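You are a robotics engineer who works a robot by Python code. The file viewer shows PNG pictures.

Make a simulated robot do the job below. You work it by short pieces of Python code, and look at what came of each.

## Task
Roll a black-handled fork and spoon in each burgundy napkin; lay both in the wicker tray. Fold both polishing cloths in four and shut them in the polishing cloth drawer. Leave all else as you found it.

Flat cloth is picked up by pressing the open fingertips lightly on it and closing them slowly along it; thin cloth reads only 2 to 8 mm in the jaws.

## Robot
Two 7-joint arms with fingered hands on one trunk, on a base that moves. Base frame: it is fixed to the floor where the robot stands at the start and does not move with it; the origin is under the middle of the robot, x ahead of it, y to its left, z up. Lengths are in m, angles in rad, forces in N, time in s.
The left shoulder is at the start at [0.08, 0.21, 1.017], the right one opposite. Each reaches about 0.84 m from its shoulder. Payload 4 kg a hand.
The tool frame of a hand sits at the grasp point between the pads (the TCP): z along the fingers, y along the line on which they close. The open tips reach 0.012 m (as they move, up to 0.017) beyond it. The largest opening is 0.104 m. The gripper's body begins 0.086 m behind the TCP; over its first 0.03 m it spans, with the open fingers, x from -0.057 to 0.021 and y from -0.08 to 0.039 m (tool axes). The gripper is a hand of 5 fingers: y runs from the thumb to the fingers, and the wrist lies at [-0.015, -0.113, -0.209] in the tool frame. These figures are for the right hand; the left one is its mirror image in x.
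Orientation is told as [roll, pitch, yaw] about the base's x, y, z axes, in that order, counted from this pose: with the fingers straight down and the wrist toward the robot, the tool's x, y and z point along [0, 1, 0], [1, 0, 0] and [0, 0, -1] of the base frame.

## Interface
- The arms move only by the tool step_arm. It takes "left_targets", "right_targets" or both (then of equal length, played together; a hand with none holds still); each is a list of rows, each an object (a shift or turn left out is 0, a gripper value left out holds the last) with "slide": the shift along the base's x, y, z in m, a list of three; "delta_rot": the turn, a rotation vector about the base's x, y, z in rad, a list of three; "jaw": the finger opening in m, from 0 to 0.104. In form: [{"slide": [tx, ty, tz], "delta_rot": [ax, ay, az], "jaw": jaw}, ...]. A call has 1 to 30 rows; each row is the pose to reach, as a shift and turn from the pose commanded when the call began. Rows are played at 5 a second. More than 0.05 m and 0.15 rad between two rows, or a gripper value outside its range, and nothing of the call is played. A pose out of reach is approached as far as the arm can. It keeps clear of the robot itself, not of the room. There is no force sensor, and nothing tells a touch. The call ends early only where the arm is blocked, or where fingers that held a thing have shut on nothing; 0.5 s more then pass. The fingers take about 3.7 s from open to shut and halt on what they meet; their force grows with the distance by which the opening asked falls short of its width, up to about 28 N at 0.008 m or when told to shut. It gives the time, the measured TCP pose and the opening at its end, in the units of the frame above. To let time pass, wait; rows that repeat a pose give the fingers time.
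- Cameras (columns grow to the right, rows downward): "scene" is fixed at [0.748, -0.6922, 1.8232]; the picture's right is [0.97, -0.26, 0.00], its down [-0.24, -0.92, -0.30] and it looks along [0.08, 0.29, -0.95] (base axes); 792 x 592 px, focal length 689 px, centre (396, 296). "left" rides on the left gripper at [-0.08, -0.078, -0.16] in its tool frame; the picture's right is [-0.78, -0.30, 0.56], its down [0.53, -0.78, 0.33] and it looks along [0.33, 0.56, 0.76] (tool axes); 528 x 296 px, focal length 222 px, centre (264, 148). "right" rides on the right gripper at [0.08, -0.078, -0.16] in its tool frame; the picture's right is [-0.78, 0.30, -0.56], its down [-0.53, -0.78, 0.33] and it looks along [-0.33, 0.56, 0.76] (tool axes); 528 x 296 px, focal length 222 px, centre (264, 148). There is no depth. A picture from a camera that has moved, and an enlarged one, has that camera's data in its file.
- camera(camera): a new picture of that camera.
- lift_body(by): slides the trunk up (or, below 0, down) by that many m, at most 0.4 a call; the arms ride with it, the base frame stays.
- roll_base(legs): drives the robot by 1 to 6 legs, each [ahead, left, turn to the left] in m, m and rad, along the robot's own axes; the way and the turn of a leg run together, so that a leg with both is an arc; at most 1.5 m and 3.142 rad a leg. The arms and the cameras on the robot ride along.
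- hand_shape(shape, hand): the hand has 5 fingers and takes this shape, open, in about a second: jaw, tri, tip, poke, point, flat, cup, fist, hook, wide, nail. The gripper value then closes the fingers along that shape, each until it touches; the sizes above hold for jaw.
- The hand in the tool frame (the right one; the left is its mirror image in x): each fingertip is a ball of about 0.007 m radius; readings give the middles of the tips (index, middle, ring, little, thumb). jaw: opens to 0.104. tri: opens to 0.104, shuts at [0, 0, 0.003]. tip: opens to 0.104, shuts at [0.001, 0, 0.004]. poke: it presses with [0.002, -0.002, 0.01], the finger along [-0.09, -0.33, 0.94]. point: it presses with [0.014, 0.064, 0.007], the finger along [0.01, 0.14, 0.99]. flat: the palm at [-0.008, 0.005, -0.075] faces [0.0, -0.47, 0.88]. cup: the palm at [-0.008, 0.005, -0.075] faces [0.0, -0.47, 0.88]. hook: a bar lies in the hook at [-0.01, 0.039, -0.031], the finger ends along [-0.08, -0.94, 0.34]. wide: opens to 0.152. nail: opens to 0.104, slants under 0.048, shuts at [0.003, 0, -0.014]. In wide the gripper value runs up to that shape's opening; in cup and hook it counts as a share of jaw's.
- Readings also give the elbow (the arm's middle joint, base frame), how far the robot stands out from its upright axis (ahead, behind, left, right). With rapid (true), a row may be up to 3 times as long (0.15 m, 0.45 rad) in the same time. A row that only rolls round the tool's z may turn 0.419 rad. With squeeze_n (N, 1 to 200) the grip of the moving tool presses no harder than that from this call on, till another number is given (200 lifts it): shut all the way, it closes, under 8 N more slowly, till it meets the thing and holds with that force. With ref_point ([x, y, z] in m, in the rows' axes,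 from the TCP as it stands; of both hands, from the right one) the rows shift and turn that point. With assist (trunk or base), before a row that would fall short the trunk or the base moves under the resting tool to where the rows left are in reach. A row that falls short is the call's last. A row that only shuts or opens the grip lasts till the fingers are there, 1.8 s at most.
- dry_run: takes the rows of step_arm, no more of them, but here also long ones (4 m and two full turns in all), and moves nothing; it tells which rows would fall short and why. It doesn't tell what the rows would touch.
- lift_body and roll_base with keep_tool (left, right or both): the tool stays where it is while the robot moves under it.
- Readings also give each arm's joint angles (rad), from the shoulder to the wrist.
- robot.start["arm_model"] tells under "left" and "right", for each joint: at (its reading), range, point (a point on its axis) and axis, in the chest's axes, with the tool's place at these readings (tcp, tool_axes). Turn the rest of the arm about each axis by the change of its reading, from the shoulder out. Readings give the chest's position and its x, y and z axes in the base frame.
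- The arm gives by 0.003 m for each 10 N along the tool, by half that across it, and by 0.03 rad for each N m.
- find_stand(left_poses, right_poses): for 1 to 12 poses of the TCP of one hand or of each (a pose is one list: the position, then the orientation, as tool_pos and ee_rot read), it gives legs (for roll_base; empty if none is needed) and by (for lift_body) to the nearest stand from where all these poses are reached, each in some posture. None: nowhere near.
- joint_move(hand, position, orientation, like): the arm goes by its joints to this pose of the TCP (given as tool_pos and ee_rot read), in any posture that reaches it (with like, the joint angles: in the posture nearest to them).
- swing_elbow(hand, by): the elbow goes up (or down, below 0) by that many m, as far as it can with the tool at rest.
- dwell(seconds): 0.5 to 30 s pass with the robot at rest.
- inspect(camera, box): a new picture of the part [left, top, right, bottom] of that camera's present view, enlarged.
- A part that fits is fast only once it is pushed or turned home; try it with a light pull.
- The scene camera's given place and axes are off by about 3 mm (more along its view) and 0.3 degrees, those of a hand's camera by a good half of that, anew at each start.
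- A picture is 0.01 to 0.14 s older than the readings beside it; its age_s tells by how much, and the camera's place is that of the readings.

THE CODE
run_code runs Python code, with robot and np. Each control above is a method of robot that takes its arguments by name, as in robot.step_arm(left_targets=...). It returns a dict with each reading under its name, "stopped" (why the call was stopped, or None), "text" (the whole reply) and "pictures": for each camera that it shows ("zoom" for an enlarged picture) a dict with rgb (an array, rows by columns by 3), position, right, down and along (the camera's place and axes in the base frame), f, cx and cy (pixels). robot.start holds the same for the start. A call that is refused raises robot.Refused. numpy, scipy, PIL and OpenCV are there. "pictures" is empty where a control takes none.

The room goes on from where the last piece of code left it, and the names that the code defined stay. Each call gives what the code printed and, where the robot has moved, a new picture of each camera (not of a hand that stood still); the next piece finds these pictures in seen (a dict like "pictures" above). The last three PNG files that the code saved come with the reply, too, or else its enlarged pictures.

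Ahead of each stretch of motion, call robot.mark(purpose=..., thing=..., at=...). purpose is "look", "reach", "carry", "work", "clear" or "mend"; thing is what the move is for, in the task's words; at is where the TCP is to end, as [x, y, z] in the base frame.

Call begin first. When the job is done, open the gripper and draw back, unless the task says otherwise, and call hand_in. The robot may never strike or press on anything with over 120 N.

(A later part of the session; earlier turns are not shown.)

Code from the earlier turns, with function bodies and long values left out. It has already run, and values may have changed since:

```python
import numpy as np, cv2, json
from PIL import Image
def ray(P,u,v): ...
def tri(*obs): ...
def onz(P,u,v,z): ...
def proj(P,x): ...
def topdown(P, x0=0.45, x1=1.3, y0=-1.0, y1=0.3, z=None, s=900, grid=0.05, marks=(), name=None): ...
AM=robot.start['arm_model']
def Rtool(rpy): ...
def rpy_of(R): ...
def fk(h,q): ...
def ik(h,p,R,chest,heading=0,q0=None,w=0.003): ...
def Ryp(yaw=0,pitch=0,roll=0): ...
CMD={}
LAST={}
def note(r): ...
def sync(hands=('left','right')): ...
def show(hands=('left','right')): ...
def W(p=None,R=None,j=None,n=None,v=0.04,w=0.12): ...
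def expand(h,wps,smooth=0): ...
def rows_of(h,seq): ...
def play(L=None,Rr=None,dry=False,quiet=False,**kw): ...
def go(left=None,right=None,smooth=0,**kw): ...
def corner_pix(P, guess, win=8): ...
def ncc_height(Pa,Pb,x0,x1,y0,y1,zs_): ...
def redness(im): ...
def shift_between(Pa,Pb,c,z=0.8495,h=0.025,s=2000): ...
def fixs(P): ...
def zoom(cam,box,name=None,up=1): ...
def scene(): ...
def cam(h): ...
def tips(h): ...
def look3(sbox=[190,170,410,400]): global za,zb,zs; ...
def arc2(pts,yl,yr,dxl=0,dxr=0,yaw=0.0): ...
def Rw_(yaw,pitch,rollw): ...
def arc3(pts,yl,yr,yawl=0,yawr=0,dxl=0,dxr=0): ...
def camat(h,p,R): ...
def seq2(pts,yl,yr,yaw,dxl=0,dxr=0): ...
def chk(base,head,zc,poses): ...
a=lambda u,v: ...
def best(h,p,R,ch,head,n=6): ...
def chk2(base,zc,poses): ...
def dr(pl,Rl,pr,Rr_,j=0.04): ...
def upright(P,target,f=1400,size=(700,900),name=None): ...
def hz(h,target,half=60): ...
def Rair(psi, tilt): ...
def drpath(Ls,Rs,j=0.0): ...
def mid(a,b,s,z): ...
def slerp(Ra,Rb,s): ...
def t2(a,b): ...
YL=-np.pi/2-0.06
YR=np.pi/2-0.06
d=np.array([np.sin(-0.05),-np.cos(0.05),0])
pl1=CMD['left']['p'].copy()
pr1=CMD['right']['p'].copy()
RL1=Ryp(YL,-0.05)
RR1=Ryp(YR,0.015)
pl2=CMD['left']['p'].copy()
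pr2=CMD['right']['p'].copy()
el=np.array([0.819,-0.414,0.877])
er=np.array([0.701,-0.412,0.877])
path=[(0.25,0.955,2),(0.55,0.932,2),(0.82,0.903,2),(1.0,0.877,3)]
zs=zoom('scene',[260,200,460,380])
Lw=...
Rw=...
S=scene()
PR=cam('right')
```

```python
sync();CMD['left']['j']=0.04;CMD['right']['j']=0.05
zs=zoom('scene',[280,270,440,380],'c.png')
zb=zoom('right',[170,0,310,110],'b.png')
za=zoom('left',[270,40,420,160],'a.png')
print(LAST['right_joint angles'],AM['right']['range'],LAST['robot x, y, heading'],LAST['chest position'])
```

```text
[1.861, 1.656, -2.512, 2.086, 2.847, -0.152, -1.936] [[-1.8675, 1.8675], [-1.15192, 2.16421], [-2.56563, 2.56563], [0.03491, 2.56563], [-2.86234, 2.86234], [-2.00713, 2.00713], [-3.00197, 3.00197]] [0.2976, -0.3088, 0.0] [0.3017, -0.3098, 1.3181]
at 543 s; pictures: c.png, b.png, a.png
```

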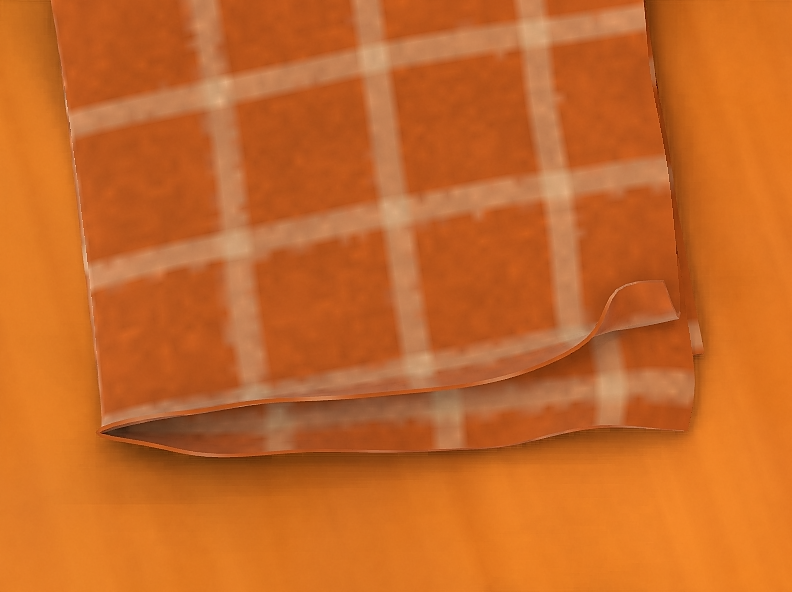

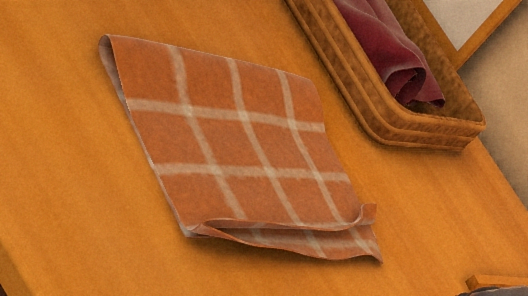

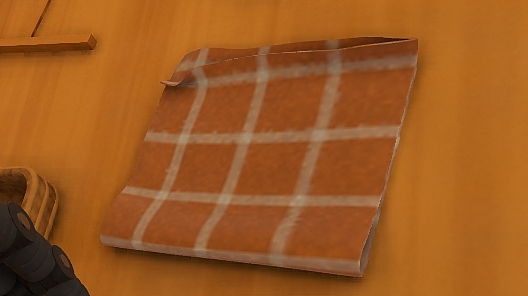

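```python
zb=zoom('right',[120,116,300,296],'b.png')
zs=zoom('scene',[220,492,320,592],'c.png')
PL=cam('left');za=zoom('left',[448,0,528,80],'a.png')
print(zb['rgb'].shape,zs['rgb'].shape,za['rgb'].shape)
```

```text
(296, 528, 3) (592, 792, 3) (296, 528, 3)
at 543 s; pictures: b.png, c.png, a.png
```

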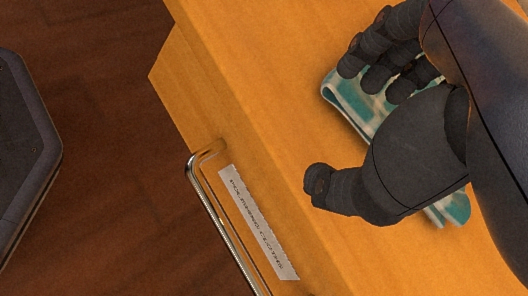

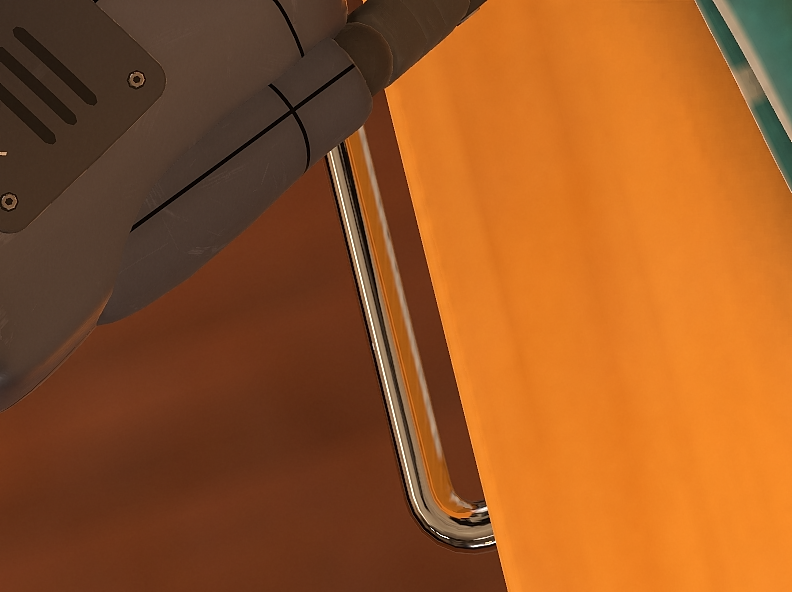

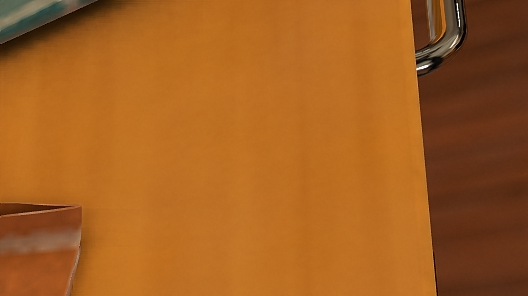

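```python
def plane(P,a,b):
    o,d1=ray(P,*a);_,d2=ray(P,*b);n=np.cross(d1,d2);n/=np.linalg.norm(n);return n,n@o
def onplane(P,u,v,pl_):
    o,dd=ray(P,u,v);n,c_=pl_;return o+dd*(c_-n@o)/(n@dd)
ps=plane(zs,(350,150),(427,480));prr=plane(zb,(194,177),(261,294))
for uv in((194,177),(261,294)): print('bar via right',onplane(zb,*uv,ps).round(4))
for uv in((350,150),(427,480)): print('bar via scene',onplane(zs,*uv,prr).round(4))
print('bar via left',onplane(za,456,2,prr).round(4),onplane(za,455,30,prr).round(4))
zh=onplane(zb,194,177,ps)[2]
print('right post',onz(zs,488,526,zh).round(4),'left post base',onz(zb,222,145,zh).round(4),'left post',onz(za,420,62,zh).round(4))
print('bar dia',np.linalg.norm(onz(zs,360,300,zh)-onz(zs,407,289,zh)))
print('table edge',onz(zs,388,100,0.85).round(4),onz(zs,508,590,0.85).round(4))
pb=onz(zb,222,145,zh);nf=np.array([np.cos(0.043),np.sin(0.043),0]);front=(nf,nf@pb)
for nm,uv in(('bottom-left',(148,77)),('left top seen',(176,24)),('label bl',(219,172)),('label tl',(234,164)),('label br',(281,279))): print(nm,onplane(zb,*uv,front).round(4))
```

```text
bar via right [ 0.5565 -0.5908  0.7638]
bar via right [ 0.5609 -0.7013  0.7654]
bar via scene [ 0.5587 -0.645   0.7646]
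bar via scene [ 0.5618 -0.7242  0.7657]
bar via left [ 0.5533 -0.5997  0.7748] [ 0.5534 -0.5861  0.7728]
right post [ 0.5735 -0.7381  0.7638] left post base [ 0.5901 -0.5777  0.7638] left post [ 0.5626 -0.5813  0.7638]
bar dia 0.011638732631736995
table edge [ 0.5846 -0.6401  0.85  ] [ 0.5893 -0.748   0.85  ]
bottom-left [ 0.5855 -0.4703  0.6889]
left top seen [ 0.5854 -0.4698  0.8063]
label bl [ 0.5909 -0.5973  0.7267]
label tl [ 0.591  -0.5982  0.7655]
label br [ 0.596  -0.7154  0.727 ]
at 543 s; pictures: none, as the robot has not moved
```

```python
Rh=Ryp(0.043,-0.85)
poses=[('right','handle',(0.559,-0.66,0.765),Rh),('right','pulled',(0.29,-0.672,0.765),Rh),
 ('left','orange',(0.775,-0.32,0.865),Ryp(-1.63,0)),('left','green',(0.72,-0.575,0.865),Ryp(-1.3,0)),('left','hi',(0.46,-0.70,1.0),Ryp(-1.53,0)),('left','in R',(0.46,-0.78,0.72),Ryp(-1.53,0)),('left','in L',(0.46,-0.58,0.72),Ryp(-1.53,0))]
for base,zc in (((0.17,-0.40,0.0),1.2),((0.2,-0.36,-0.2),1.2),((0.13,-0.45,0),1.15),((0.22,-0.33,0),1.2)):
    print(base,zc);chk2(base,zc,poses)
print(AM['right']['point'][0])
```

```text
(0.17, -0.4, 0.0) 1.2
right handle     [ 0.559 -0.66   0.765] err 0.0000 margin 0.62 [ 0.21 -0.53  0.21  1.56 -0.78  0.65  0.75] elb [ 0.08 -0.57  0.95]
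right pulled     [ 0.29  -0.672  0.765] err 0.0000 margin 0.05 [ 0.08 -1.1   0.38  1.38 -0.32  1.3   0.42] elb [-0.03 -0.58  1.08]
left  orange     [ 0.775 -0.32   0.865] err 0.0000 margin 0.55 [ 0.21  1.16 -0.95  0.59  1.48 -1.42 -1.43] elb [ 0.51 -0.12  1.07]
left  green      [ 0.72  -0.575  0.865] err 0.0000 margin 0.69 [-0.2   1.17 -1.15  0.73  1.32 -0.96 -0.55] elb [ 0.52 -0.22  1.07]
left  hi         [ 0.46 -0.7   1.  ] err 0.0000 margin 0.79 [-0.45  1.38 -1.27  1.29  1.2  -1.16  0.16] elb [ 0.52 -0.3   1.14]
left  in R       [ 0.46 -0.78  0.72] err 0.0001 margin 0.17 [-1.03  1.04 -1.08  0.21  1.32 -0.55 -0.53] elb [ 0.39 -0.4   1.04]
left  in L       [ 0.46 -0.58  0.72] err 0.0000 margin 1.10 [-0.01  0.61 -1.46  1.33  0.75 -0.81 -0.24] elb [ 0.42 -0.17  0.95]
(0.2, -0.36, -0.2) 1.2
right handle     [ 0.559 -0.66   0.765] err 0.0000 margin 0.30 [ 1.57 -0.5  -0.4   1.52  1.4  -1.34 -2.07] elb [ 0.26 -0.42  0.95]
right pulled     [ 0.29  -0.672  0.765] err 0.0000 margin 0.03 [ 0.84 -0.46  0.87  1.38  1.64 -1.98 -2.13] elb [ 0.17 -0.45  0.94]
left  orange     [ 0.775 -0.32   0.865] err 0.0000 margin 0.64 [ 0.62  1.04 -1.15  1.07  1.5  -1.36 -1.16] elb [ 0.54 -0.05  1.04]
left  green      [ 0.72  -0.575  0.865] err 0.0000 margin 1.01 [ 0.07  1.13 -1.31  1.04  1.2  -0.92 -0.23] elb [ 0.59 -0.18  1.07]
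left  hi         [ 0.46 -0.7   1.  ] err 0.0000 margin 0.78 [-0.38  1.39 -1.3   1.34  1.11 -1.18  0.36] elb [ 0.58 -0.31  1.14]
left  in R       [ 0.46 -0.78  0.72] err 0.0001 margin 0.27 [-0.91  1.03 -1.23  0.31  1.21 -0.52 -0.19] elb [ 0.45 -0.39  1.04]
left  in L       [ 0.46 -0.58  0.72] err 0.0000 margin 1.05 [ 0.09  0.55 -1.52  1.41  0.53 -0.82  0.03] elb [ 0.48 -0.17  0.94]
(0.13, -0.45, 0) 1.15
right handle     [ 0.559 -0.66   0.765] err 0.0000 margin 0.63 [ 0.23 -0.52 -0.    1.75 -0.8   0.37  0.74] elb [ 0.05 -0.62  0.9 ]
right pulled     [ 0.29  -0.672  0.765] err 0.0000 margin 0.03 [ 1.35 -0.74  0.6   1.69  1.69 -1.98 -2.13] elb [ 0.17 -0.45  0.94]
left  orange     [ 0.775 -0.32   0.865] err 0.0001 margin 0.14 [ 0.12  1.38 -0.85  0.18  1.48 -1.54 -1.64] elb [ 0.5  -0.19  1.08]
left  green      [ 0.72  -0.575  0.865] err 0.0000 margin 0.67 [-0.11  1.25 -1.07  0.71  1.36 -1.1  -0.66] elb [ 0.49 -0.25  1.05]
left  hi         [ 0.46 -0.7   1.  ] err 0.0000 margin 0.72 [-0.3   1.43 -1.18  1.37  1.3  -1.28  0.06] elb [ 0.5  -0.31  1.1 ]
left  in R       [ 0.46 -0.78  0.72] err 0.0000 margin 0.68 [-0.64  1.04 -1.34  0.71  1.21 -0.69 -0.26] elb [ 0.43 -0.38  0.99]
left  in L       [ 0.46 -0.58  0.72] err 0.0000 margin 1.02 [ 0.23  0.72 -1.54  1.5   0.91 -0.92 -0.32] elb [ 0.4  -0.17  0.92]
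(0.22, -0.33, 0) 1.2
right handle     [ 0.559 -0.66   0.765] err 0.0000 margin 0.56 [ 0.01 -0.6   0.55  1.5  -0.74  0.82  0.85] elb [ 0.12 -0.53  0.96]
right pulled     [ 0.29  -0.672  0.765] err 0.0000 margin 0.03 [ 0.49 -0.52  1.29  1.17  1.82 -1.98 -2.14] elb [ 0.17 -0.45  0.94]
left  orange     [ 0.775 -0.32   0.865] err 0.0000 margin 0.70 [ 0.24  1.09 -1.11  0.91  1.5  -1.31 -1.15] elb [ 0.55 -0.04  1.05]
left  green      [ 0.72  -0.575  0.865] err 0.0000 margin 0.69 [-0.35  1.19 -1.21  0.73  1.26 -0.9  -0.35] elb [ 0.56 -0.2   1.08]
left  hi         [ 0.46 -0.7   1.  ] err 0.0000 margin 0.80 [-0.74  1.36 -1.16  1.05  1.06 -1.18  0.18] elb [ 0.53 -0.3   1.13]
left  in R       [ 0.46 -0.78  0.72] err 0.0330 margin -3.27 [-1.25  1.09 -0.53  0.06  0.8  -0.49 -0.44] elb [ 0.39 -0.36  1.05]
left  in L       [ 0.46 -0.58  0.72] err 0.0000 margin 1.16 [-0.37  0.69 -1.4   1.2   0.66 -0.75  0.05] elb [ 0.48 -0.17  0.97]
[0.0783, -0.2077, 0.0707]
at 543 s; pictures: none, as the robot has not moved
```

```python
def trackq(h,ps,base,zc,q0):
    ch=np.array([base[0],base[1],zc]);lo,hi=np.array(AM[h]['range']).T;q=np.array(q0);out=[]
    for p,R in ps:
        q,e,pts=ik(h,p,R,ch,base[2],q,w=0.002)
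        out.append((np.min(np.minimum(q-lo,hi-q))-100*e,q,pts))
    return out
qn=np.array([0.5,0.5,-0.6,1.6,0.4,-0.8,0.2])
Rs=[((0.50,-0.66,0.82),Rh),((0.559,-0.66,0.765),Rh),((0.45,-0.665,0.765),Rh),((0.36,-0.668,0.765),Rh),((0.28,-0.672,0.765),Rh)]
Ls=[((0.775,-0.32,0.865),Ryp(-1.63,0)),((0.72,-0.575,0.865),Ryp(-1.3,0)),((0.46,-0.70,1.0),Ryp(-1.53,0)),((0.46,-0.76,0.72),Ryp(-1.53,0)),((0.46,-0.58,0.72),Ryp(-1.53,0))]
res=[]
for bx in (0.08,0.14,0.2):
  for by in (-0.28,-0.34,-0.4):
    for hd in (-0.4,-0.6,-0.8):
      for zc in (1.1,1.2):
        a=trackq('right',Rs,(bx,by,hd),zc,qn);b_=trackq('left',Ls,(bx,by,hd),zc,[0.5,0.9,-1.3,1.3,1.0,-1.1,-0.3])
        res.append((min(min(x[0] for x in a),min(x[0] for x in b_)),bx,by,hd,zc,min(x[0] for x in a),min(x[0] for x in b_),a[-1][1].round(2),a[-1][2][3].round(2)))
res.sort(key=lambda t:-t[0])
for x in res[:12]: print(np.round(x[:7],2),x[7],x[8])
```

```text
[ 0.55  0.08 -0.28 -0.8   1.2   0.64  0.55] [ 0.17 -0.15  0.25  1.35  1.65 -1.27 -1.93] [-0.05 -0.43  0.91]
[ 0.54  0.08 -0.34 -0.6   1.2   0.58  0.54] [ 0.28 -0.43  0.26  1.51  1.79 -1.22 -2.04] [-0.06 -0.44  0.94]
[ 0.48  0.14 -0.28 -0.8   1.2   0.48  0.53] [ 0.5  -0.18  0.2   1.37  1.55 -1.52 -1.94] [ 0.03 -0.41  0.91]
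[ 0.48  0.08 -0.34 -0.8   1.2   0.58  0.48] [-0.06 -0.34  0.26  1.47  1.82 -1.08 -2.02] [-0.1  -0.46  0.92]
[ 0.46  0.08 -0.28 -0.6   1.1   0.54  0.46] [ 0.74 -0.27  0.1   1.77  1.53 -1.47 -1.63] [ 0.01 -0.4   0.82]
[ 0.45  0.14 -0.34 -0.6   1.2   0.45  0.53] [ 0.59 -0.43  0.32  1.51  1.64 -1.56 -2.04] [ 0.04 -0.42  0.94]
[ 0.45  0.14 -0.4  -0.6   1.2   0.52  0.45] [ 0.54 -0.63  0.25  1.58  1.73 -1.46 -2.16] [ 0.01 -0.44  0.97]
[ 0.44  0.14 -0.34 -0.8   1.2   0.61  0.44] [ 0.3  -0.38  0.24  1.49  1.67 -1.39 -2.01] [-0.01 -0.42  0.93]
[ 0.44  0.08 -0.34 -0.4   1.1   0.58  0.44] [ 0.65 -0.57  0.34  1.91  1.71 -1.41 -1.76] [-0.01 -0.41  0.86]
[ 0.43  0.14 -0.4  -0.4   1.2   0.43  0.51] [ 0.7  -0.67  0.39  1.56  1.77 -1.58 -2.19] [ 0.05 -0.44  0.98]
[ 0.4   0.08 -0.4  -0.4   1.2   0.48  0.4 ] [ 0.5  -0.67  0.23  1.59  1.89 -1.25 -2.2 ] [-0.05 -0.46  0.98]
[ 0.4   0.08 -0.28 -0.8   1.1   0.68  0.4 ] [ 0.49 -0.19 -0.01  1.72  1.5  -1.33 -1.59] [-0.04 -0.41  0.81]
at 543 s; pictures: none, as the robot has not moved
```

```python
robot.mark(purpose='reach',thing='polishing cloth drawer: handle',at=[0.559,-0.66,0.765])
r=note(robot.roll_base(legs=[[-0.20,-0.075,-0.6]]));print(r['robot x, y, heading'],r['stopped'],r['left_tool_pos'],r['right_tool_pos'])
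sync();CMD['left']['j']=0.04;CMD['right']['j']=0.05
show()
```

```text
[0.0963, -0.3242, -0.589] None [0.5185, -0.4768, 1.0203] [0.1535, -0.7245, 0.9502]
t 545.3 stopped None
left [ 0.5185 -0.4768  1.0203] [ 0.003 -0.03  -1.489] gap 0.0383 err mm [0. 0. 0.] elbow [0.403, -0.142, 1.051]
right [ 0.1535 -0.7245  0.9502] [ 0.002 -0.131  0.035] gap 0.0488 err mm [0. 0. 0.] elbow [-0.194, -0.723, 1.36]
at 545 s; pictures: scene, right, left
```

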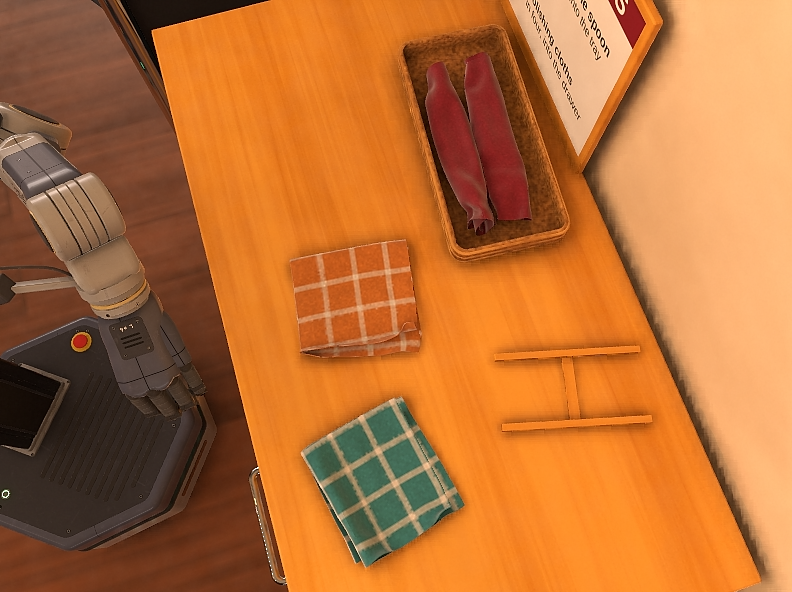

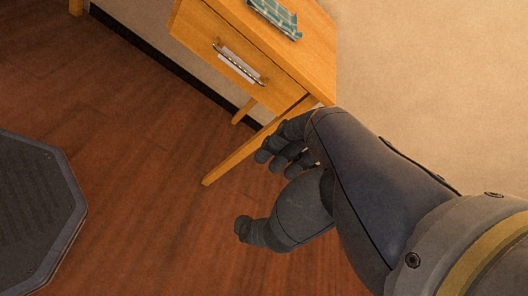

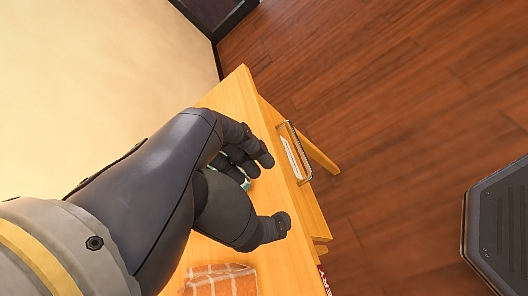

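```python
zb=zoom('right',[150,0,340,130]);U=upright(zb,[0.59,-0.66,0.76],f=1100,size=(900,500),name='b.png')
base=(0.0963,-0.3242,-0.589);zc=1.198
print(LAST['chest position'])
lo,hi=np.array(AM['right']['range']).T
pre=np.array([0.47,-0.662,0.82])
rng=np.random.default_rng(1);sols=[]
for k in range(25):
    q0=np.array([0.5,0.6,-0.9,1.5,1.0,-0.8,-0.8])+rng.normal(0,0.7,7)
    q,e,pts=ik('right',pre,Rh,np.array([base[0],base[1],zc]),base[2],q0,w=0.001)
    if e<1e-3: sols.append((round(float(pts[3][2]),2),round(float(np.min(np.minimum(q-lo,hi-q))),2),q.round(2),pts[3].round(2)))
for s_ in sorted(sols,key=lambda t:t[0]): print(s_)
```

```text
[0.0933, -0.3251, 1.3181]
(0.9, 1.0, array([ 0.68, -0.15, -0.53,  1.53,  1.56, -0.78, -1.74]), array([ 0.02, -0.49,  0.9 ]))
(0.9, 1.01, array([ 0.62, -0.14, -0.48,  1.53,  1.57, -0.77, -1.74]), array([ 0.02, -0.49,  0.9 ]))
(0.9, 1.02, array([ 0.44, -0.13, -0.33,  1.53,  1.6 , -0.74, -1.74]), array([ 0.01, -0.49,  0.9 ]))
(0.9, 1.02, array([-0.1 , -0.13,  0.13,  1.53, -1.46,  0.67,  1.39]), array([-0.  , -0.51,  0.9 ]))
(0.9, 1.01, array([ 0.54, -0.14, -0.41,  1.53,  1.59, -0.76, -1.74]), array([ 0.01, -0.49,  0.9 ]))
(0.9, 1.02, array([ 0.43, -0.13, -0.32,  1.53,  1.61, -0.74, -1.74]), array([ 0.01, -0.49,  0.9 ]))
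(0.9, 1.02, array([ 0.41, -0.13, -0.3 ,  1.53,  1.61, -0.74, -1.74]), array([ 0.01, -0.5 ,  0.9 ]))
(0.9, 1.0, array([ 0.68, -0.15, -0.52,  1.53,  1.57, -0.78, -1.74]), array([ 0.02, -0.49,  0.9 ]))
(0.9, 1.01, array([ 0.54, -0.14, -0.41,  1.53,  1.59, -0.76, -1.74]), array([ 0.01, -0.49,  0.9 ]))
(0.9, 1.02, array([ 0.35, -0.13, -0.25,  1.53,  1.62, -0.73, -1.74]), array([ 0.01, -0.5 ,  0.9 ]))
(0.9, 1.02, array([ 0.48, -0.14, -0.36,  1.53,  1.6 , -0.75, -1.74]), array([ 0.01, -0.49,  0.9 ]))
(0.9, 1.01, array([ 0.56, -0.14, -0.43,  1.53,  1.59, -0.76, -1.74]), array([ 0.01, -0.49,  0.9 ]))
(0.91, 0.98, array([ 0.89, -0.17, -0.69,  1.53,  1.52, -0.82, -1.74]), array([ 0.03, -0.48,  0.91]))
(0.91, 0.99, array([ 0.84, -0.17, -0.65,  1.53,  1.53, -0.81, -1.74]), array([ 0.02, -0.48,  0.91]))
(0.91, 0.66, array([ 1.2 , -0.24, -0.9 ,  1.53,  1.43, -0.91, -1.75]), array([ 0.05, -0.46,  0.91]))
(0.91, 0.53, array([ 1.33, -0.29, -0.97,  1.53,  1.38, -0.97, -1.76]), array([ 0.06, -0.45,  0.91]))
(0.91, 0.69, array([ 1.18, -0.23, -0.89,  1.53,  1.44, -0.9 , -1.75]), array([ 0.05, -0.46,  0.91]))
(0.91, 0.55, array([ 1.32, -0.28, -0.96,  1.53,  1.39, -0.96, -1.76]), array([ 0.06, -0.45,  0.91]))
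(0.92, 0.03, array([ 1.84,  0.32, -2.14,  1.53,  2.19, -0.39, -1.96]), array([-0.04, -0.6 ,  0.92]))
(0.92, 0.03, array([ 1.84,  0.32, -2.14,  1.53,  2.19, -0.39, -1.96]), array([-0.04, -0.6 ,  0.92]))
(0.92, 0.03, array([ 1.84,  0.32, -2.14,  1.53,  2.19, -0.39, -1.96]), array([-0.04, -0.6 ,  0.92]))
(0.92, 0.03, array([ 1.84,  0.32, -2.14,  1.53,  2.19, -0.39, -1.96]), array([-0.04, -0.6 ,  0.92]))
(0.96, 0.4, array([ 1.47,  0.59, -2.13,  1.53,  0.25,  0.27,  0.26]), array([-0.05, -0.69,  0.96]))
(1.0, 0.35, array([ 1.25,  0.78, -2.21,  1.53,  1.04,  0.42, -0.31]), array([-0.03, -0.75,  1.  ]))
(1.07, 0.13, array([ 0.92,  1.08, -2.43,  1.53,  1.6 ,  0.8 , -0.48]), array([ 0.05, -0.81,  1.07]))
at 545 s; pictures: b.png
```

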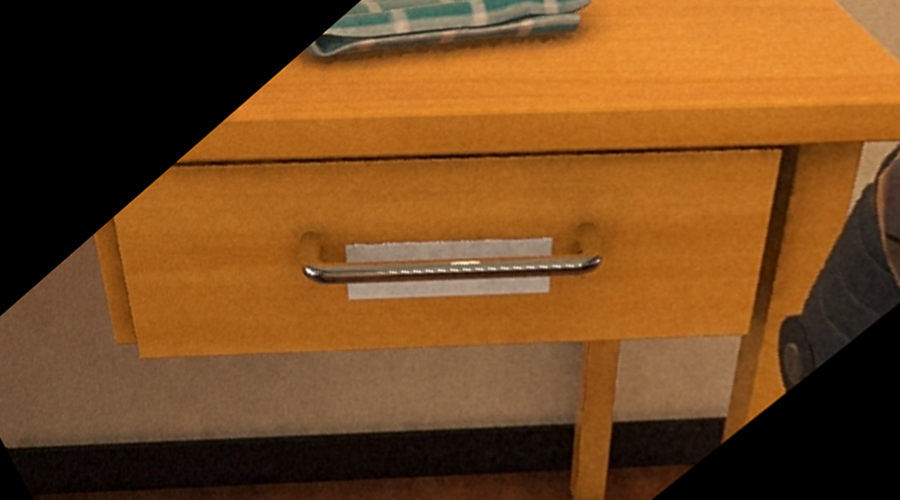

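```python
for uv in((330,274),(580,263)): print('bar',onplane(U,*uv,ps).round(4))
for nm,uv in(('bl',(140,357)),('br',(748,333)),('tr',(780,150)),('post',(310,243)),('post',(586,234))): print(nm,onplane(U,*uv,front).round(4))
r=note(robot.lift_body(by=-0.11));sync();CMD['left']['j']=0.04;CMD['right']['j']=0.05;show();print(LAST['chest position'])
hb=np.array([0.559,-0.66,0.765]);ux=np.array([np.cos(0.043),np.sin(0.043),0])
print(drpath(None,[(pre,Rh),(hb,Rh),(hb-0.1*ux,Rh),(hb-0.2*ux,Rh),(hb-0.3*ux,Rh)],0.04))
```

```text
bar [ 0.5571 -0.5934  0.7663]
bar [ 0.5624 -0.7314  0.7679]
bl [ 0.5855 -0.4721  0.6888]
br [ 0.6016 -0.8465  0.6885]
tr [ 0.6016 -0.8459  0.8165]
post [ 0.5902 -0.5797  0.7658]
post [ 0.597  -0.7393  0.7654]
t 547.2 stopped None
left [ 0.5185 -0.4766  0.9108] [ 0.003 -0.03  -1.489] gap 0.0383 err mm [0. 0. 0.] elbow [0.404, -0.142, 0.941]
right [ 0.154  -0.7241  0.8411] [ 0.    -0.131  0.035] gap 0.0488 err mm [0. 0. 0.] elbow [-0.193, -0.723, 1.251]
[0.0938, -0.3249, 1.208]
every row is in reach
right fingertips at the last pose, as now bent (base frame): [[0.283, -0.666, 0.785], [0.284, -0.684, 0.785], [0.282, -0.7, 0.788], [0.275, -0.716, 0.798], [0.24, -0.674, 0.737]]
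at 547 s; pictures: scene, right, left
```

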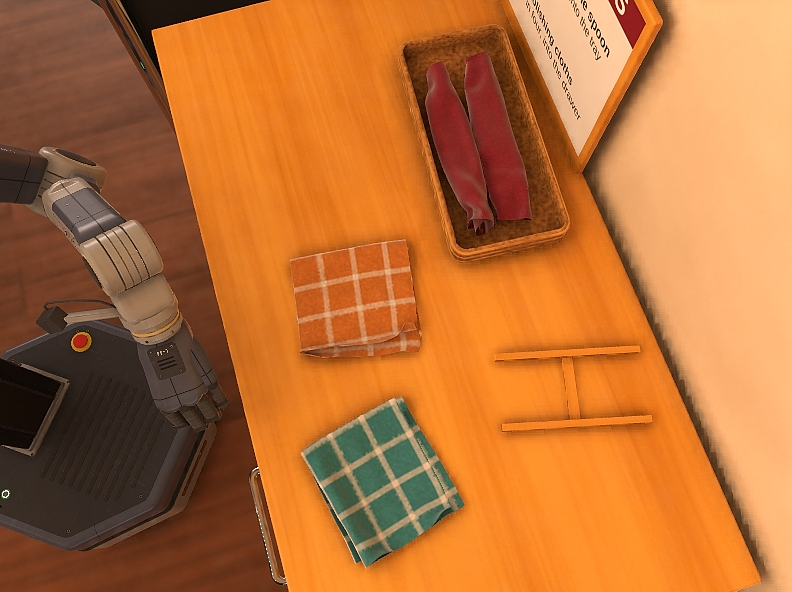

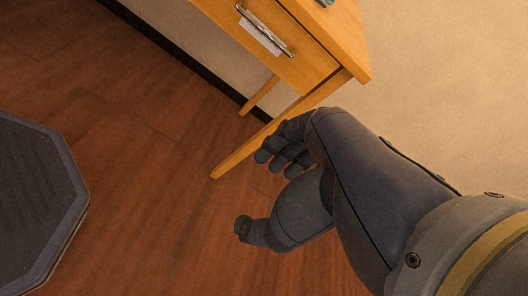

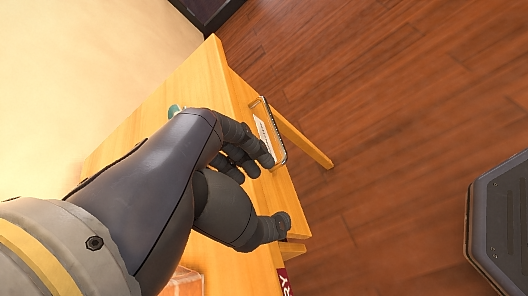

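```python
hb=np.array([0.5597,-0.657,0.766]);zt=Rh[:,2]
gh=hb+0.008*zt
robot.mark(purpose='reach',thing='polishing cloth drawer: handle',at=list(map(float,gh)))
Rw=[W((0.44,-0.665,0.835),Ryp(0.043,-0.75),0.034,n=9),W(gh-0.045*zt,Rh,0.03,n=4)]
Lw=[W((0.56,-0.42,0.97),Ryp(-1.5,-0.03),0.04,n=4),W((0.70,-0.28,0.98),Ryp(-1.55,-0.03),0.04,n=8)]
txt=drpath([(w['p'],w['R']) for w in Lw],[(w['p'],w['R']) for w in Rw],0.034);print(txt)
if txt.startswith('every row'):
    r=go(Lw,Rw)
    print(LAST['right_joint angles'])
    PR=cam('right');im=cv2.resize(PR['rgb'],None,fx=2,fy=2,interpolation=cv2.INTER_CUBIC)
    uy=np.array([-ux[1],ux[0],0])
    for s in np.linspace(-0.07,0.07,8): cv2.circle(im,tuple(int(v) for v in proj(PR,hb+s*uy)*2),3,(0,255,0),-1)
    Image.fromarray(im).save('b.png')
```

```text
every row is in reach
left fingertips at the last pose, as now bent (base frame): [[0.695, -0.307, 0.976], [0.712, -0.307, 0.976], [0.729, -0.306, 0.98], [0.743, -0.309, 0.992], [0.701, -0.252, 0.975]]
right fingertips at the last pose, as now bent (base frame): [[0.556, -0.651, 0.811], [0.557, -0.669, 0.811], [0.554, -0.686, 0.814], [0.547, -0.701, 0.823], [0.512, -0.659, 0.763]]
t 551.1 stopped None
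left [ 0.7007 -0.281   0.9789] [-0.002 -0.026 -1.55 ] gap 0.0383 err mm [ 0.7 -1.  -1.1] elbow [0.477, -0.069, 1.022]
right [ 0.5318 -0.6586  0.7892] [ 0.007 -0.846  0.037] gap 0.031 err mm [-0.1 -0.4 -1.2] elbow [0.02, -0.595, 0.913]
[1.044, 0.194, -1.377, 1.229, 2.293, -0.417, -2.159]
at 551 s; pictures: scene, right, left, b.png
```

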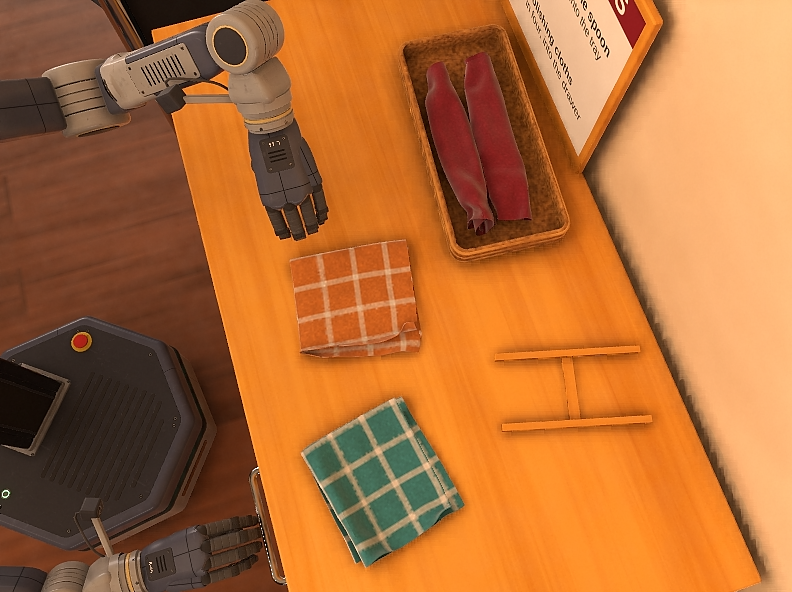

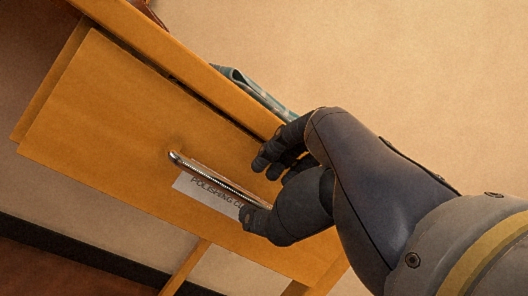

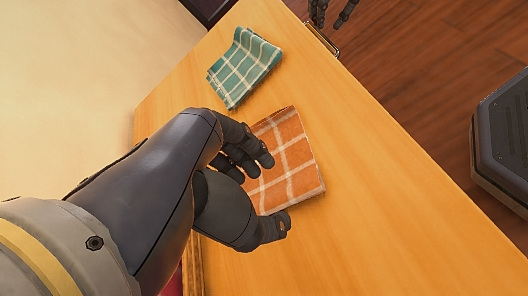

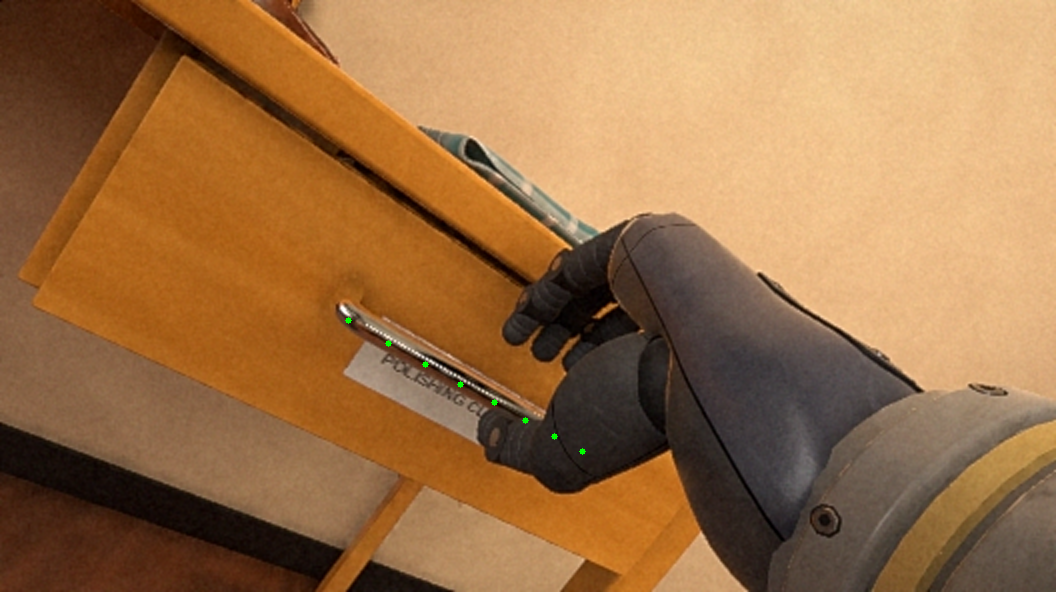

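```python
show()
hb=np.array([0.5597,-0.657,0.769]);gh=hb+0.008*zt
r=go(None,[W(gh-0.015*zt,Rh,0.028,n=2),W(gh,Rh,0.024,n=2),W(gh,Rh,0.0,n=5),W(None,None,0.0,n=2)],squeeze_n=28)
if not r['stopped'] and r['right_finger_gap']>0.006:
    robot.mark(purpose='work',thing='polishing cloth drawer: pull it open',at=list(map(float,gh-0.12*ux)))
    r=go(None,[W(gh-0.012*ux,Rh,0.0,n=2),W(gh-0.04*ux,Rh,0.0,n=2),W(gh-0.12*ux,Rh,0.0,n=4)],squeeze_n=28)
PR=cam('right');Image.fromarray(PR['rgb']).resize((1056,592),Image.BICUBIC).save('b.png')
```

```text
t 551.1 stopped None
left [ 0.7007 -0.281   0.9789] [-0.002 -0.026 -1.55 ] gap 0.0383 err mm [ 0.7 -1.  -1.1] elbow [0.477, -0.069, 1.022]
right [ 0.5318 -0.6586  0.7892] [ 0.007 -0.846  0.037] gap 0.031 err mm [-0.1 -0.4 -1.2] elbow [0.02, -0.595, 0.913]
t 554.8 stopped None
right [ 0.5654 -0.6587  0.7583] [-0.002 -0.846  0.038] gap 0.0047 err mm [-0.3 -2.  -5.4] elbow [0.058, -0.608, 0.915]
at 555 s; pictures: scene, right, b.png
```

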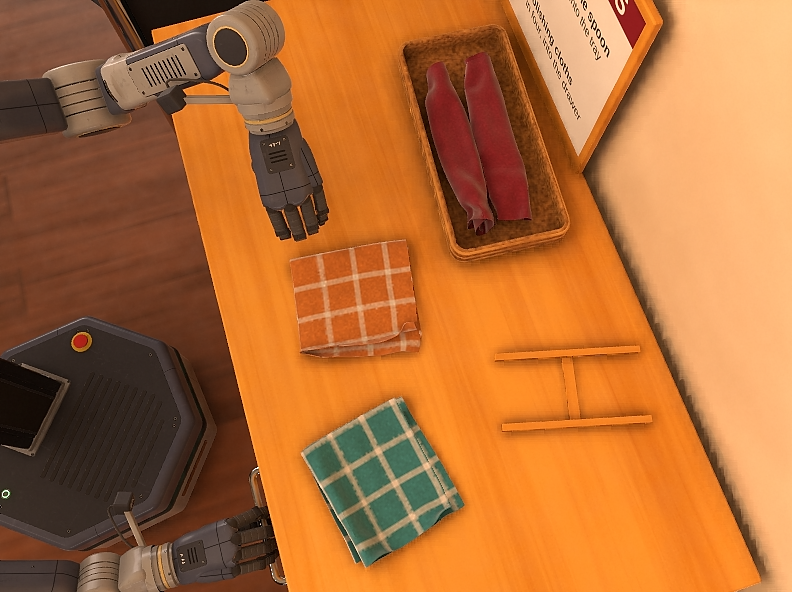

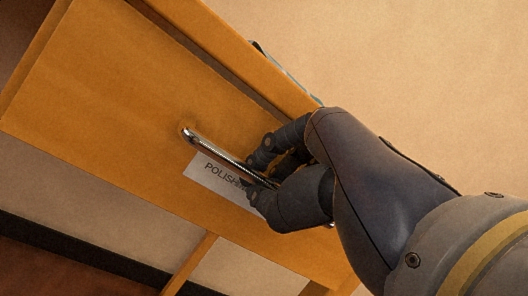

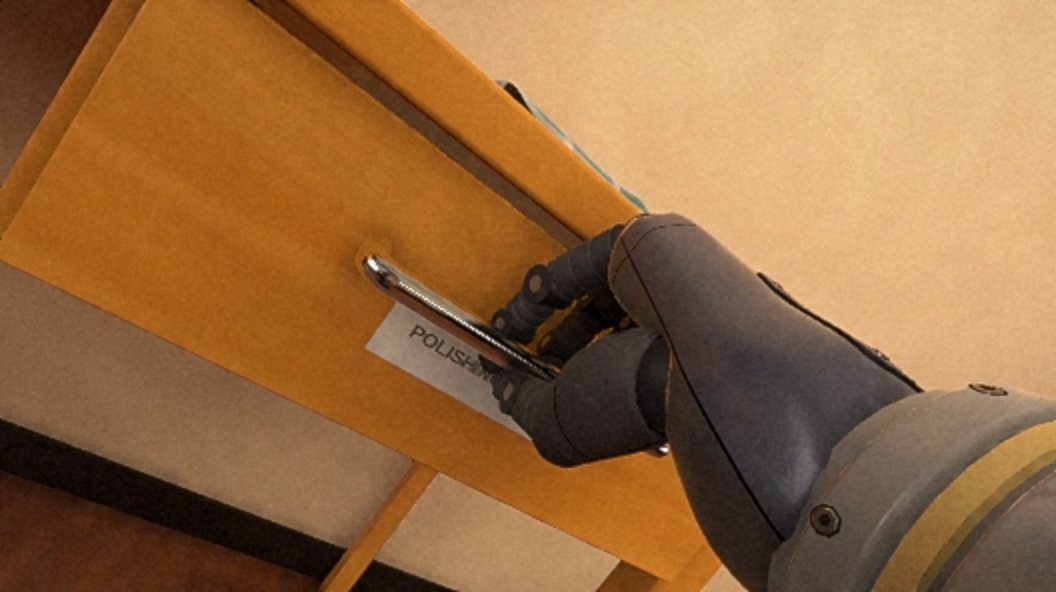

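```python
show(('right',))
gh=np.array([0.5654,-0.6585,0.7575])
robot.mark(purpose='work',thing='polishing cloth drawer: pull it open',at=list(map(float,gh-0.12*ux)))
r=go(None,[W(gh-0.004*ux,Rh,0.0,n=1),W(gh-0.015*ux,Rh,0.0,n=2),W(gh-0.04*ux,Rh,0.0,n=2),W(gh-0.12*ux,Rh,0.0,n=4)],squeeze_n=28)
PR=cam('right');Image.fromarray(PR['rgb']).resize((1056,592),Image.BICUBIC).save('b.png')
```

```text
t 554.8 stopped None
right [ 0.5654 -0.6587  0.7583] [-0.002 -0.846  0.038] gap 0.0047 err mm [-0.3 -2.  -5.4] elbow [0.058, -0.608, 0.915]
t 557.1 stopped None
right [ 0.4491 -0.6625  0.7561] [-0.016 -0.85   0.063] gap 0.0025 err mm [ 3.6  1.2 -1.4] elbow [0.03, -0.477, 0.915]
at 557 s; pictures: scene, right, b.png
```

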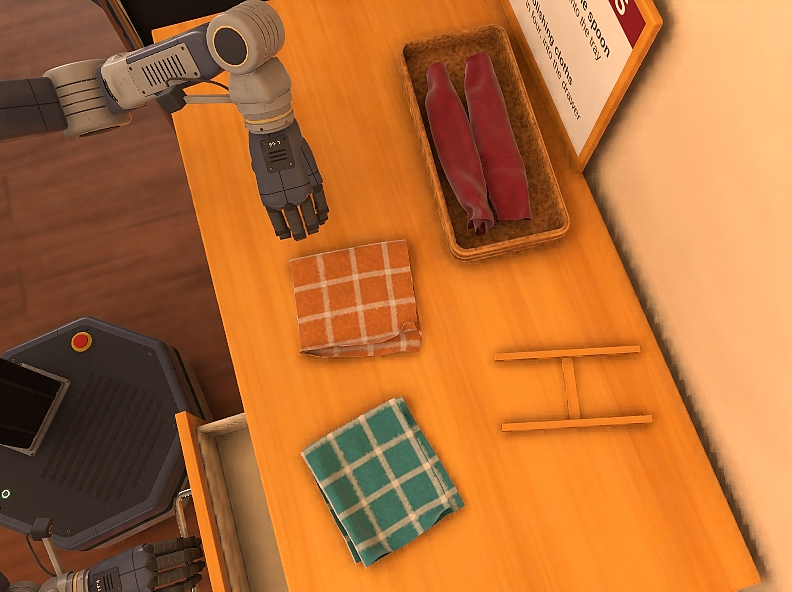

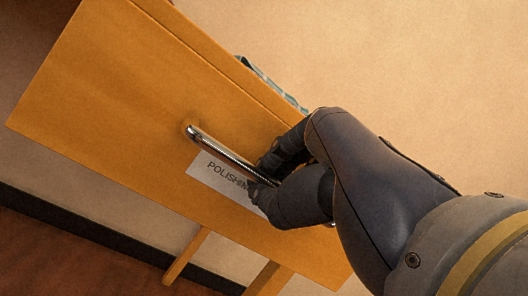

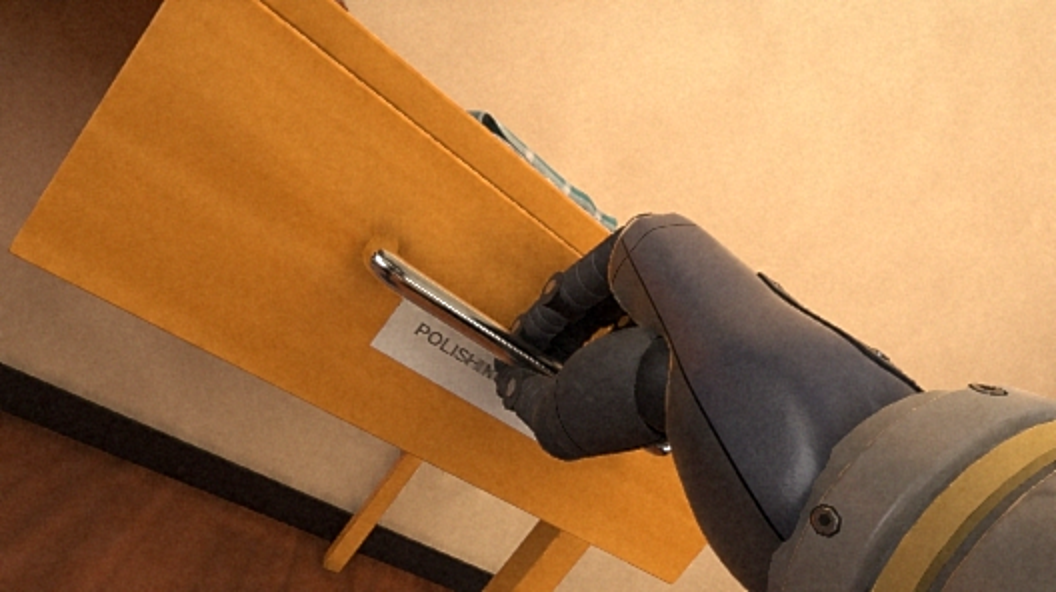

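```python
show(('right',))
robot.mark(purpose='work',thing='polishing cloth drawer: pull it open',at=list(map(float,gh-0.255*ux)))
Rw=[W(gh-0.19*ux,Rh,0.0,n=4),W(gh-0.255*ux,Rh,0.0,n=8)]
txt=drpath(None,[(w['p'],w['R']) for w in Rw],0.0);print(txt)
if txt.startswith('every row'):
    r=go(None,Rw,squeeze_n=28)
    print(LAST['right_joint angles'])
    zs=zoom('scene',[60,380,340,592],'c.png')
    PL=cam('left');Image.fromarray(PL['rgb']).resize((1056,592),Image.BICUBIC).save('a.png')
```

```text
t 557.1 stopped None
right [ 0.4491 -0.6625  0.7561] [-0.016 -0.85   0.063] gap 0.0025 err mm [ 3.6  1.2 -1.4] elbow [0.03, -0.477, 0.915]
every row is in reach
right fingertips at the last pose, as now bent (base frame): [[0.316, -0.664, 0.758], [0.314, -0.68, 0.758], [0.316, -0.696, 0.76], [0.312, -0.713, 0.774], [0.309, -0.67, 0.755]]
t 560.0 stopped None
right [ 0.3142 -0.6687  0.7561] [-0.014 -0.847  0.065] gap 0.0009 err mm [ 3.6  0.8 -1.4] elbow [0.047, -0.423, 0.932]
[1.042, -0.344, -0.169, 1.424, 1.475, -1.468, -2.061]
at 560 s; pictures: scene, right, c.png, a.png
```

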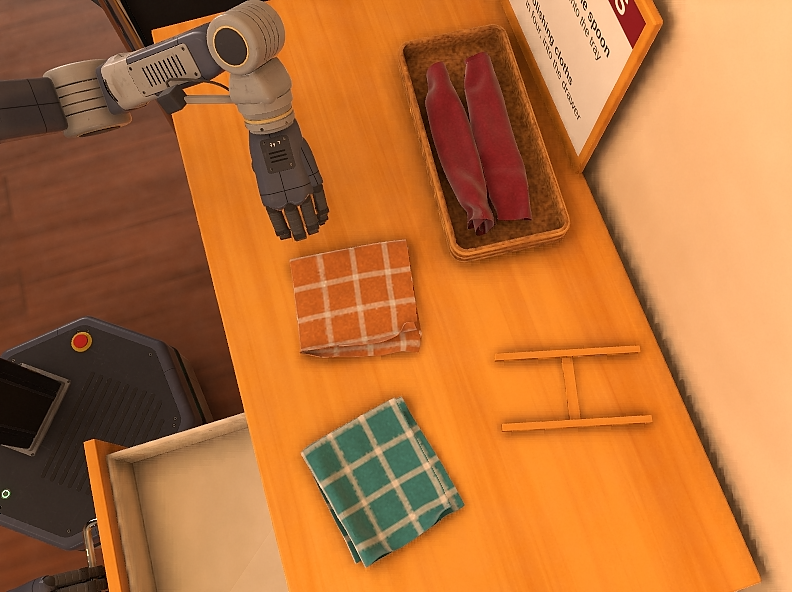

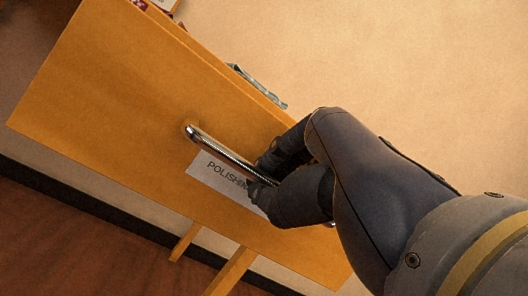

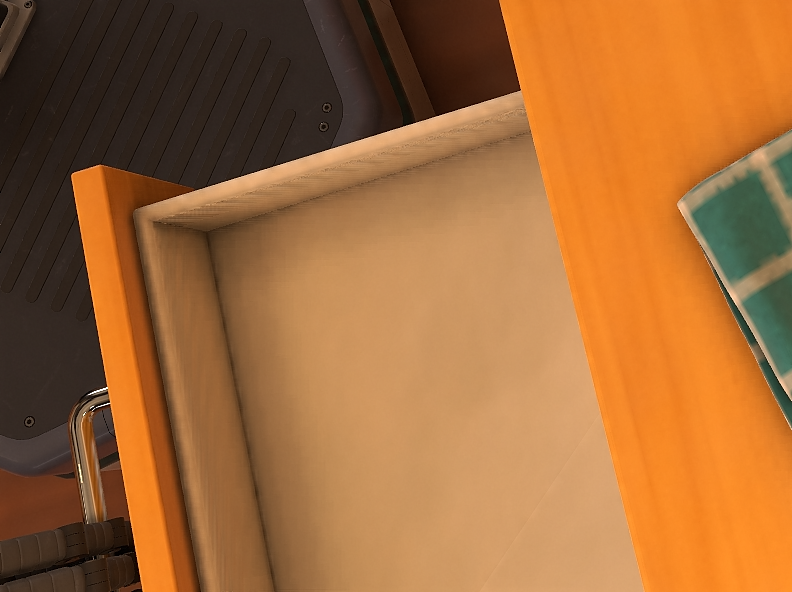

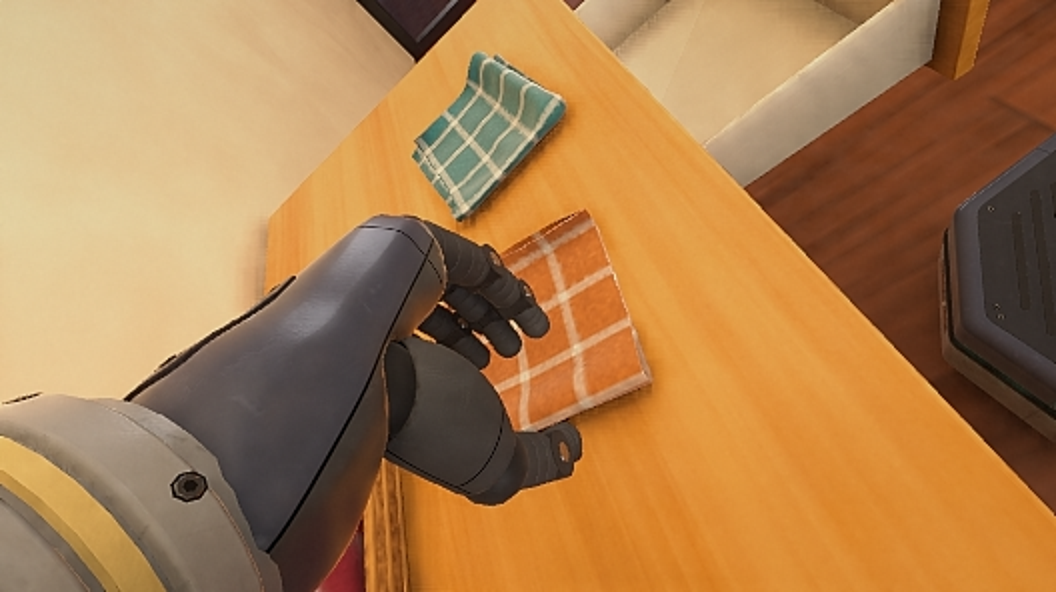

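```python
pw=plane(zs,(157,222),(522,106))   # inner top edge of left wall
print('left wall inner top',onplane(PL,705/2,146/2,pw).round(4),onplane(PL,885/2,6/2,pw).round(4))
pf=plane(zs,(208,233),(529,131))
for z in (0.79,0.80,0.81): print(z,onz(zs,157,222,z).round(4),onz(zs,522,106,z).round(4))
for z in (0.69,0.70,0.71,0.72): print(z,onz(zs,208,233,z).round(4),onz(zs,529,131,z).round(4),onz(zs,276,590,z).round(4),'right floor line',onz(PL,616/2,50/2,z).round(4),onz(PL,680/2,2/2,z).round(4))
print('front top',onz(zs,72,174,0.8165).round(4),onz(zs,102,165,0.8165).round(4))
za=zoom('left',[270,0,450,100],'a.png')
S=scene();zs2=zoom('scene',[270,220,490,440],'c.png')
print('orange spine',tri((S,290,259.5),(PL,651/2,385/2)),onz(S,406,239.5,0.856))
print('green spine',tri((S,301.5,452),(PL,565/2,105/2)),tri((S,401,397.5),(PL,459/2,220/2)))
```

```text
left wall inner top [ 0.5607 -0.5006  0.7844] [ 0.3962 -0.5104  0.7892]
0.79 [ 0.3703 -0.5119  0.79  ] [ 0.5666 -0.5013  0.79  ]
0.8 [ 0.3739 -0.5136  0.8   ] [ 0.5684 -0.5031  0.8   ]
0.81 [ 0.3776 -0.5154  0.81  ] [ 0.5701 -0.505   0.81  ]
0.69 [ 0.361  -0.5084  0.69  ] [ 0.5501 -0.4984  0.69  ] [ 0.3695 -0.7062  0.69  ] right floor line [ 0.5539 -0.8391  0.69  ] [ 0.451  -0.8294  0.69  ]
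0.7 [ 0.3644 -0.51    0.7   ] [ 0.5518 -0.5001  0.7   ] [ 0.3728 -0.706   0.7   ] right floor line [ 0.5553 -0.8247  0.7   ] [ 0.4548 -0.8153  0.7   ]
0.71 [ 0.3678 -0.5116  0.71  ] [ 0.5536 -0.5018  0.71  ] [ 0.3762 -0.7059  0.71  ] right floor line [ 0.5568 -0.8104  0.71  ] [ 0.4586 -0.8012  0.71  ]
0.72 [ 0.3713 -0.5132  0.72  ] [ 0.5554 -0.5035  0.72  ] [ 0.3795 -0.7057  0.72  ] right floor line [ 0.5583 -0.7961  0.72  ] [ 0.4624 -0.7871  0.72  ]
front top [ 0.341  -0.4813  0.8165] [ 0.3565 -0.4807  0.8165]
orange spine (array([ 0.6873, -0.2985,  0.8543]), [0.0009, 0.0009]) [ 0.86438012 -0.31203076  0.856     ]
green spine (array([ 0.6443, -0.5793,  0.8605]), [0.0005, 0.0005]) (array([ 0.7943, -0.5423,  0.8606]), [0.0012, 0.0012])
at 560 s; pictures: a.png, c.png
```

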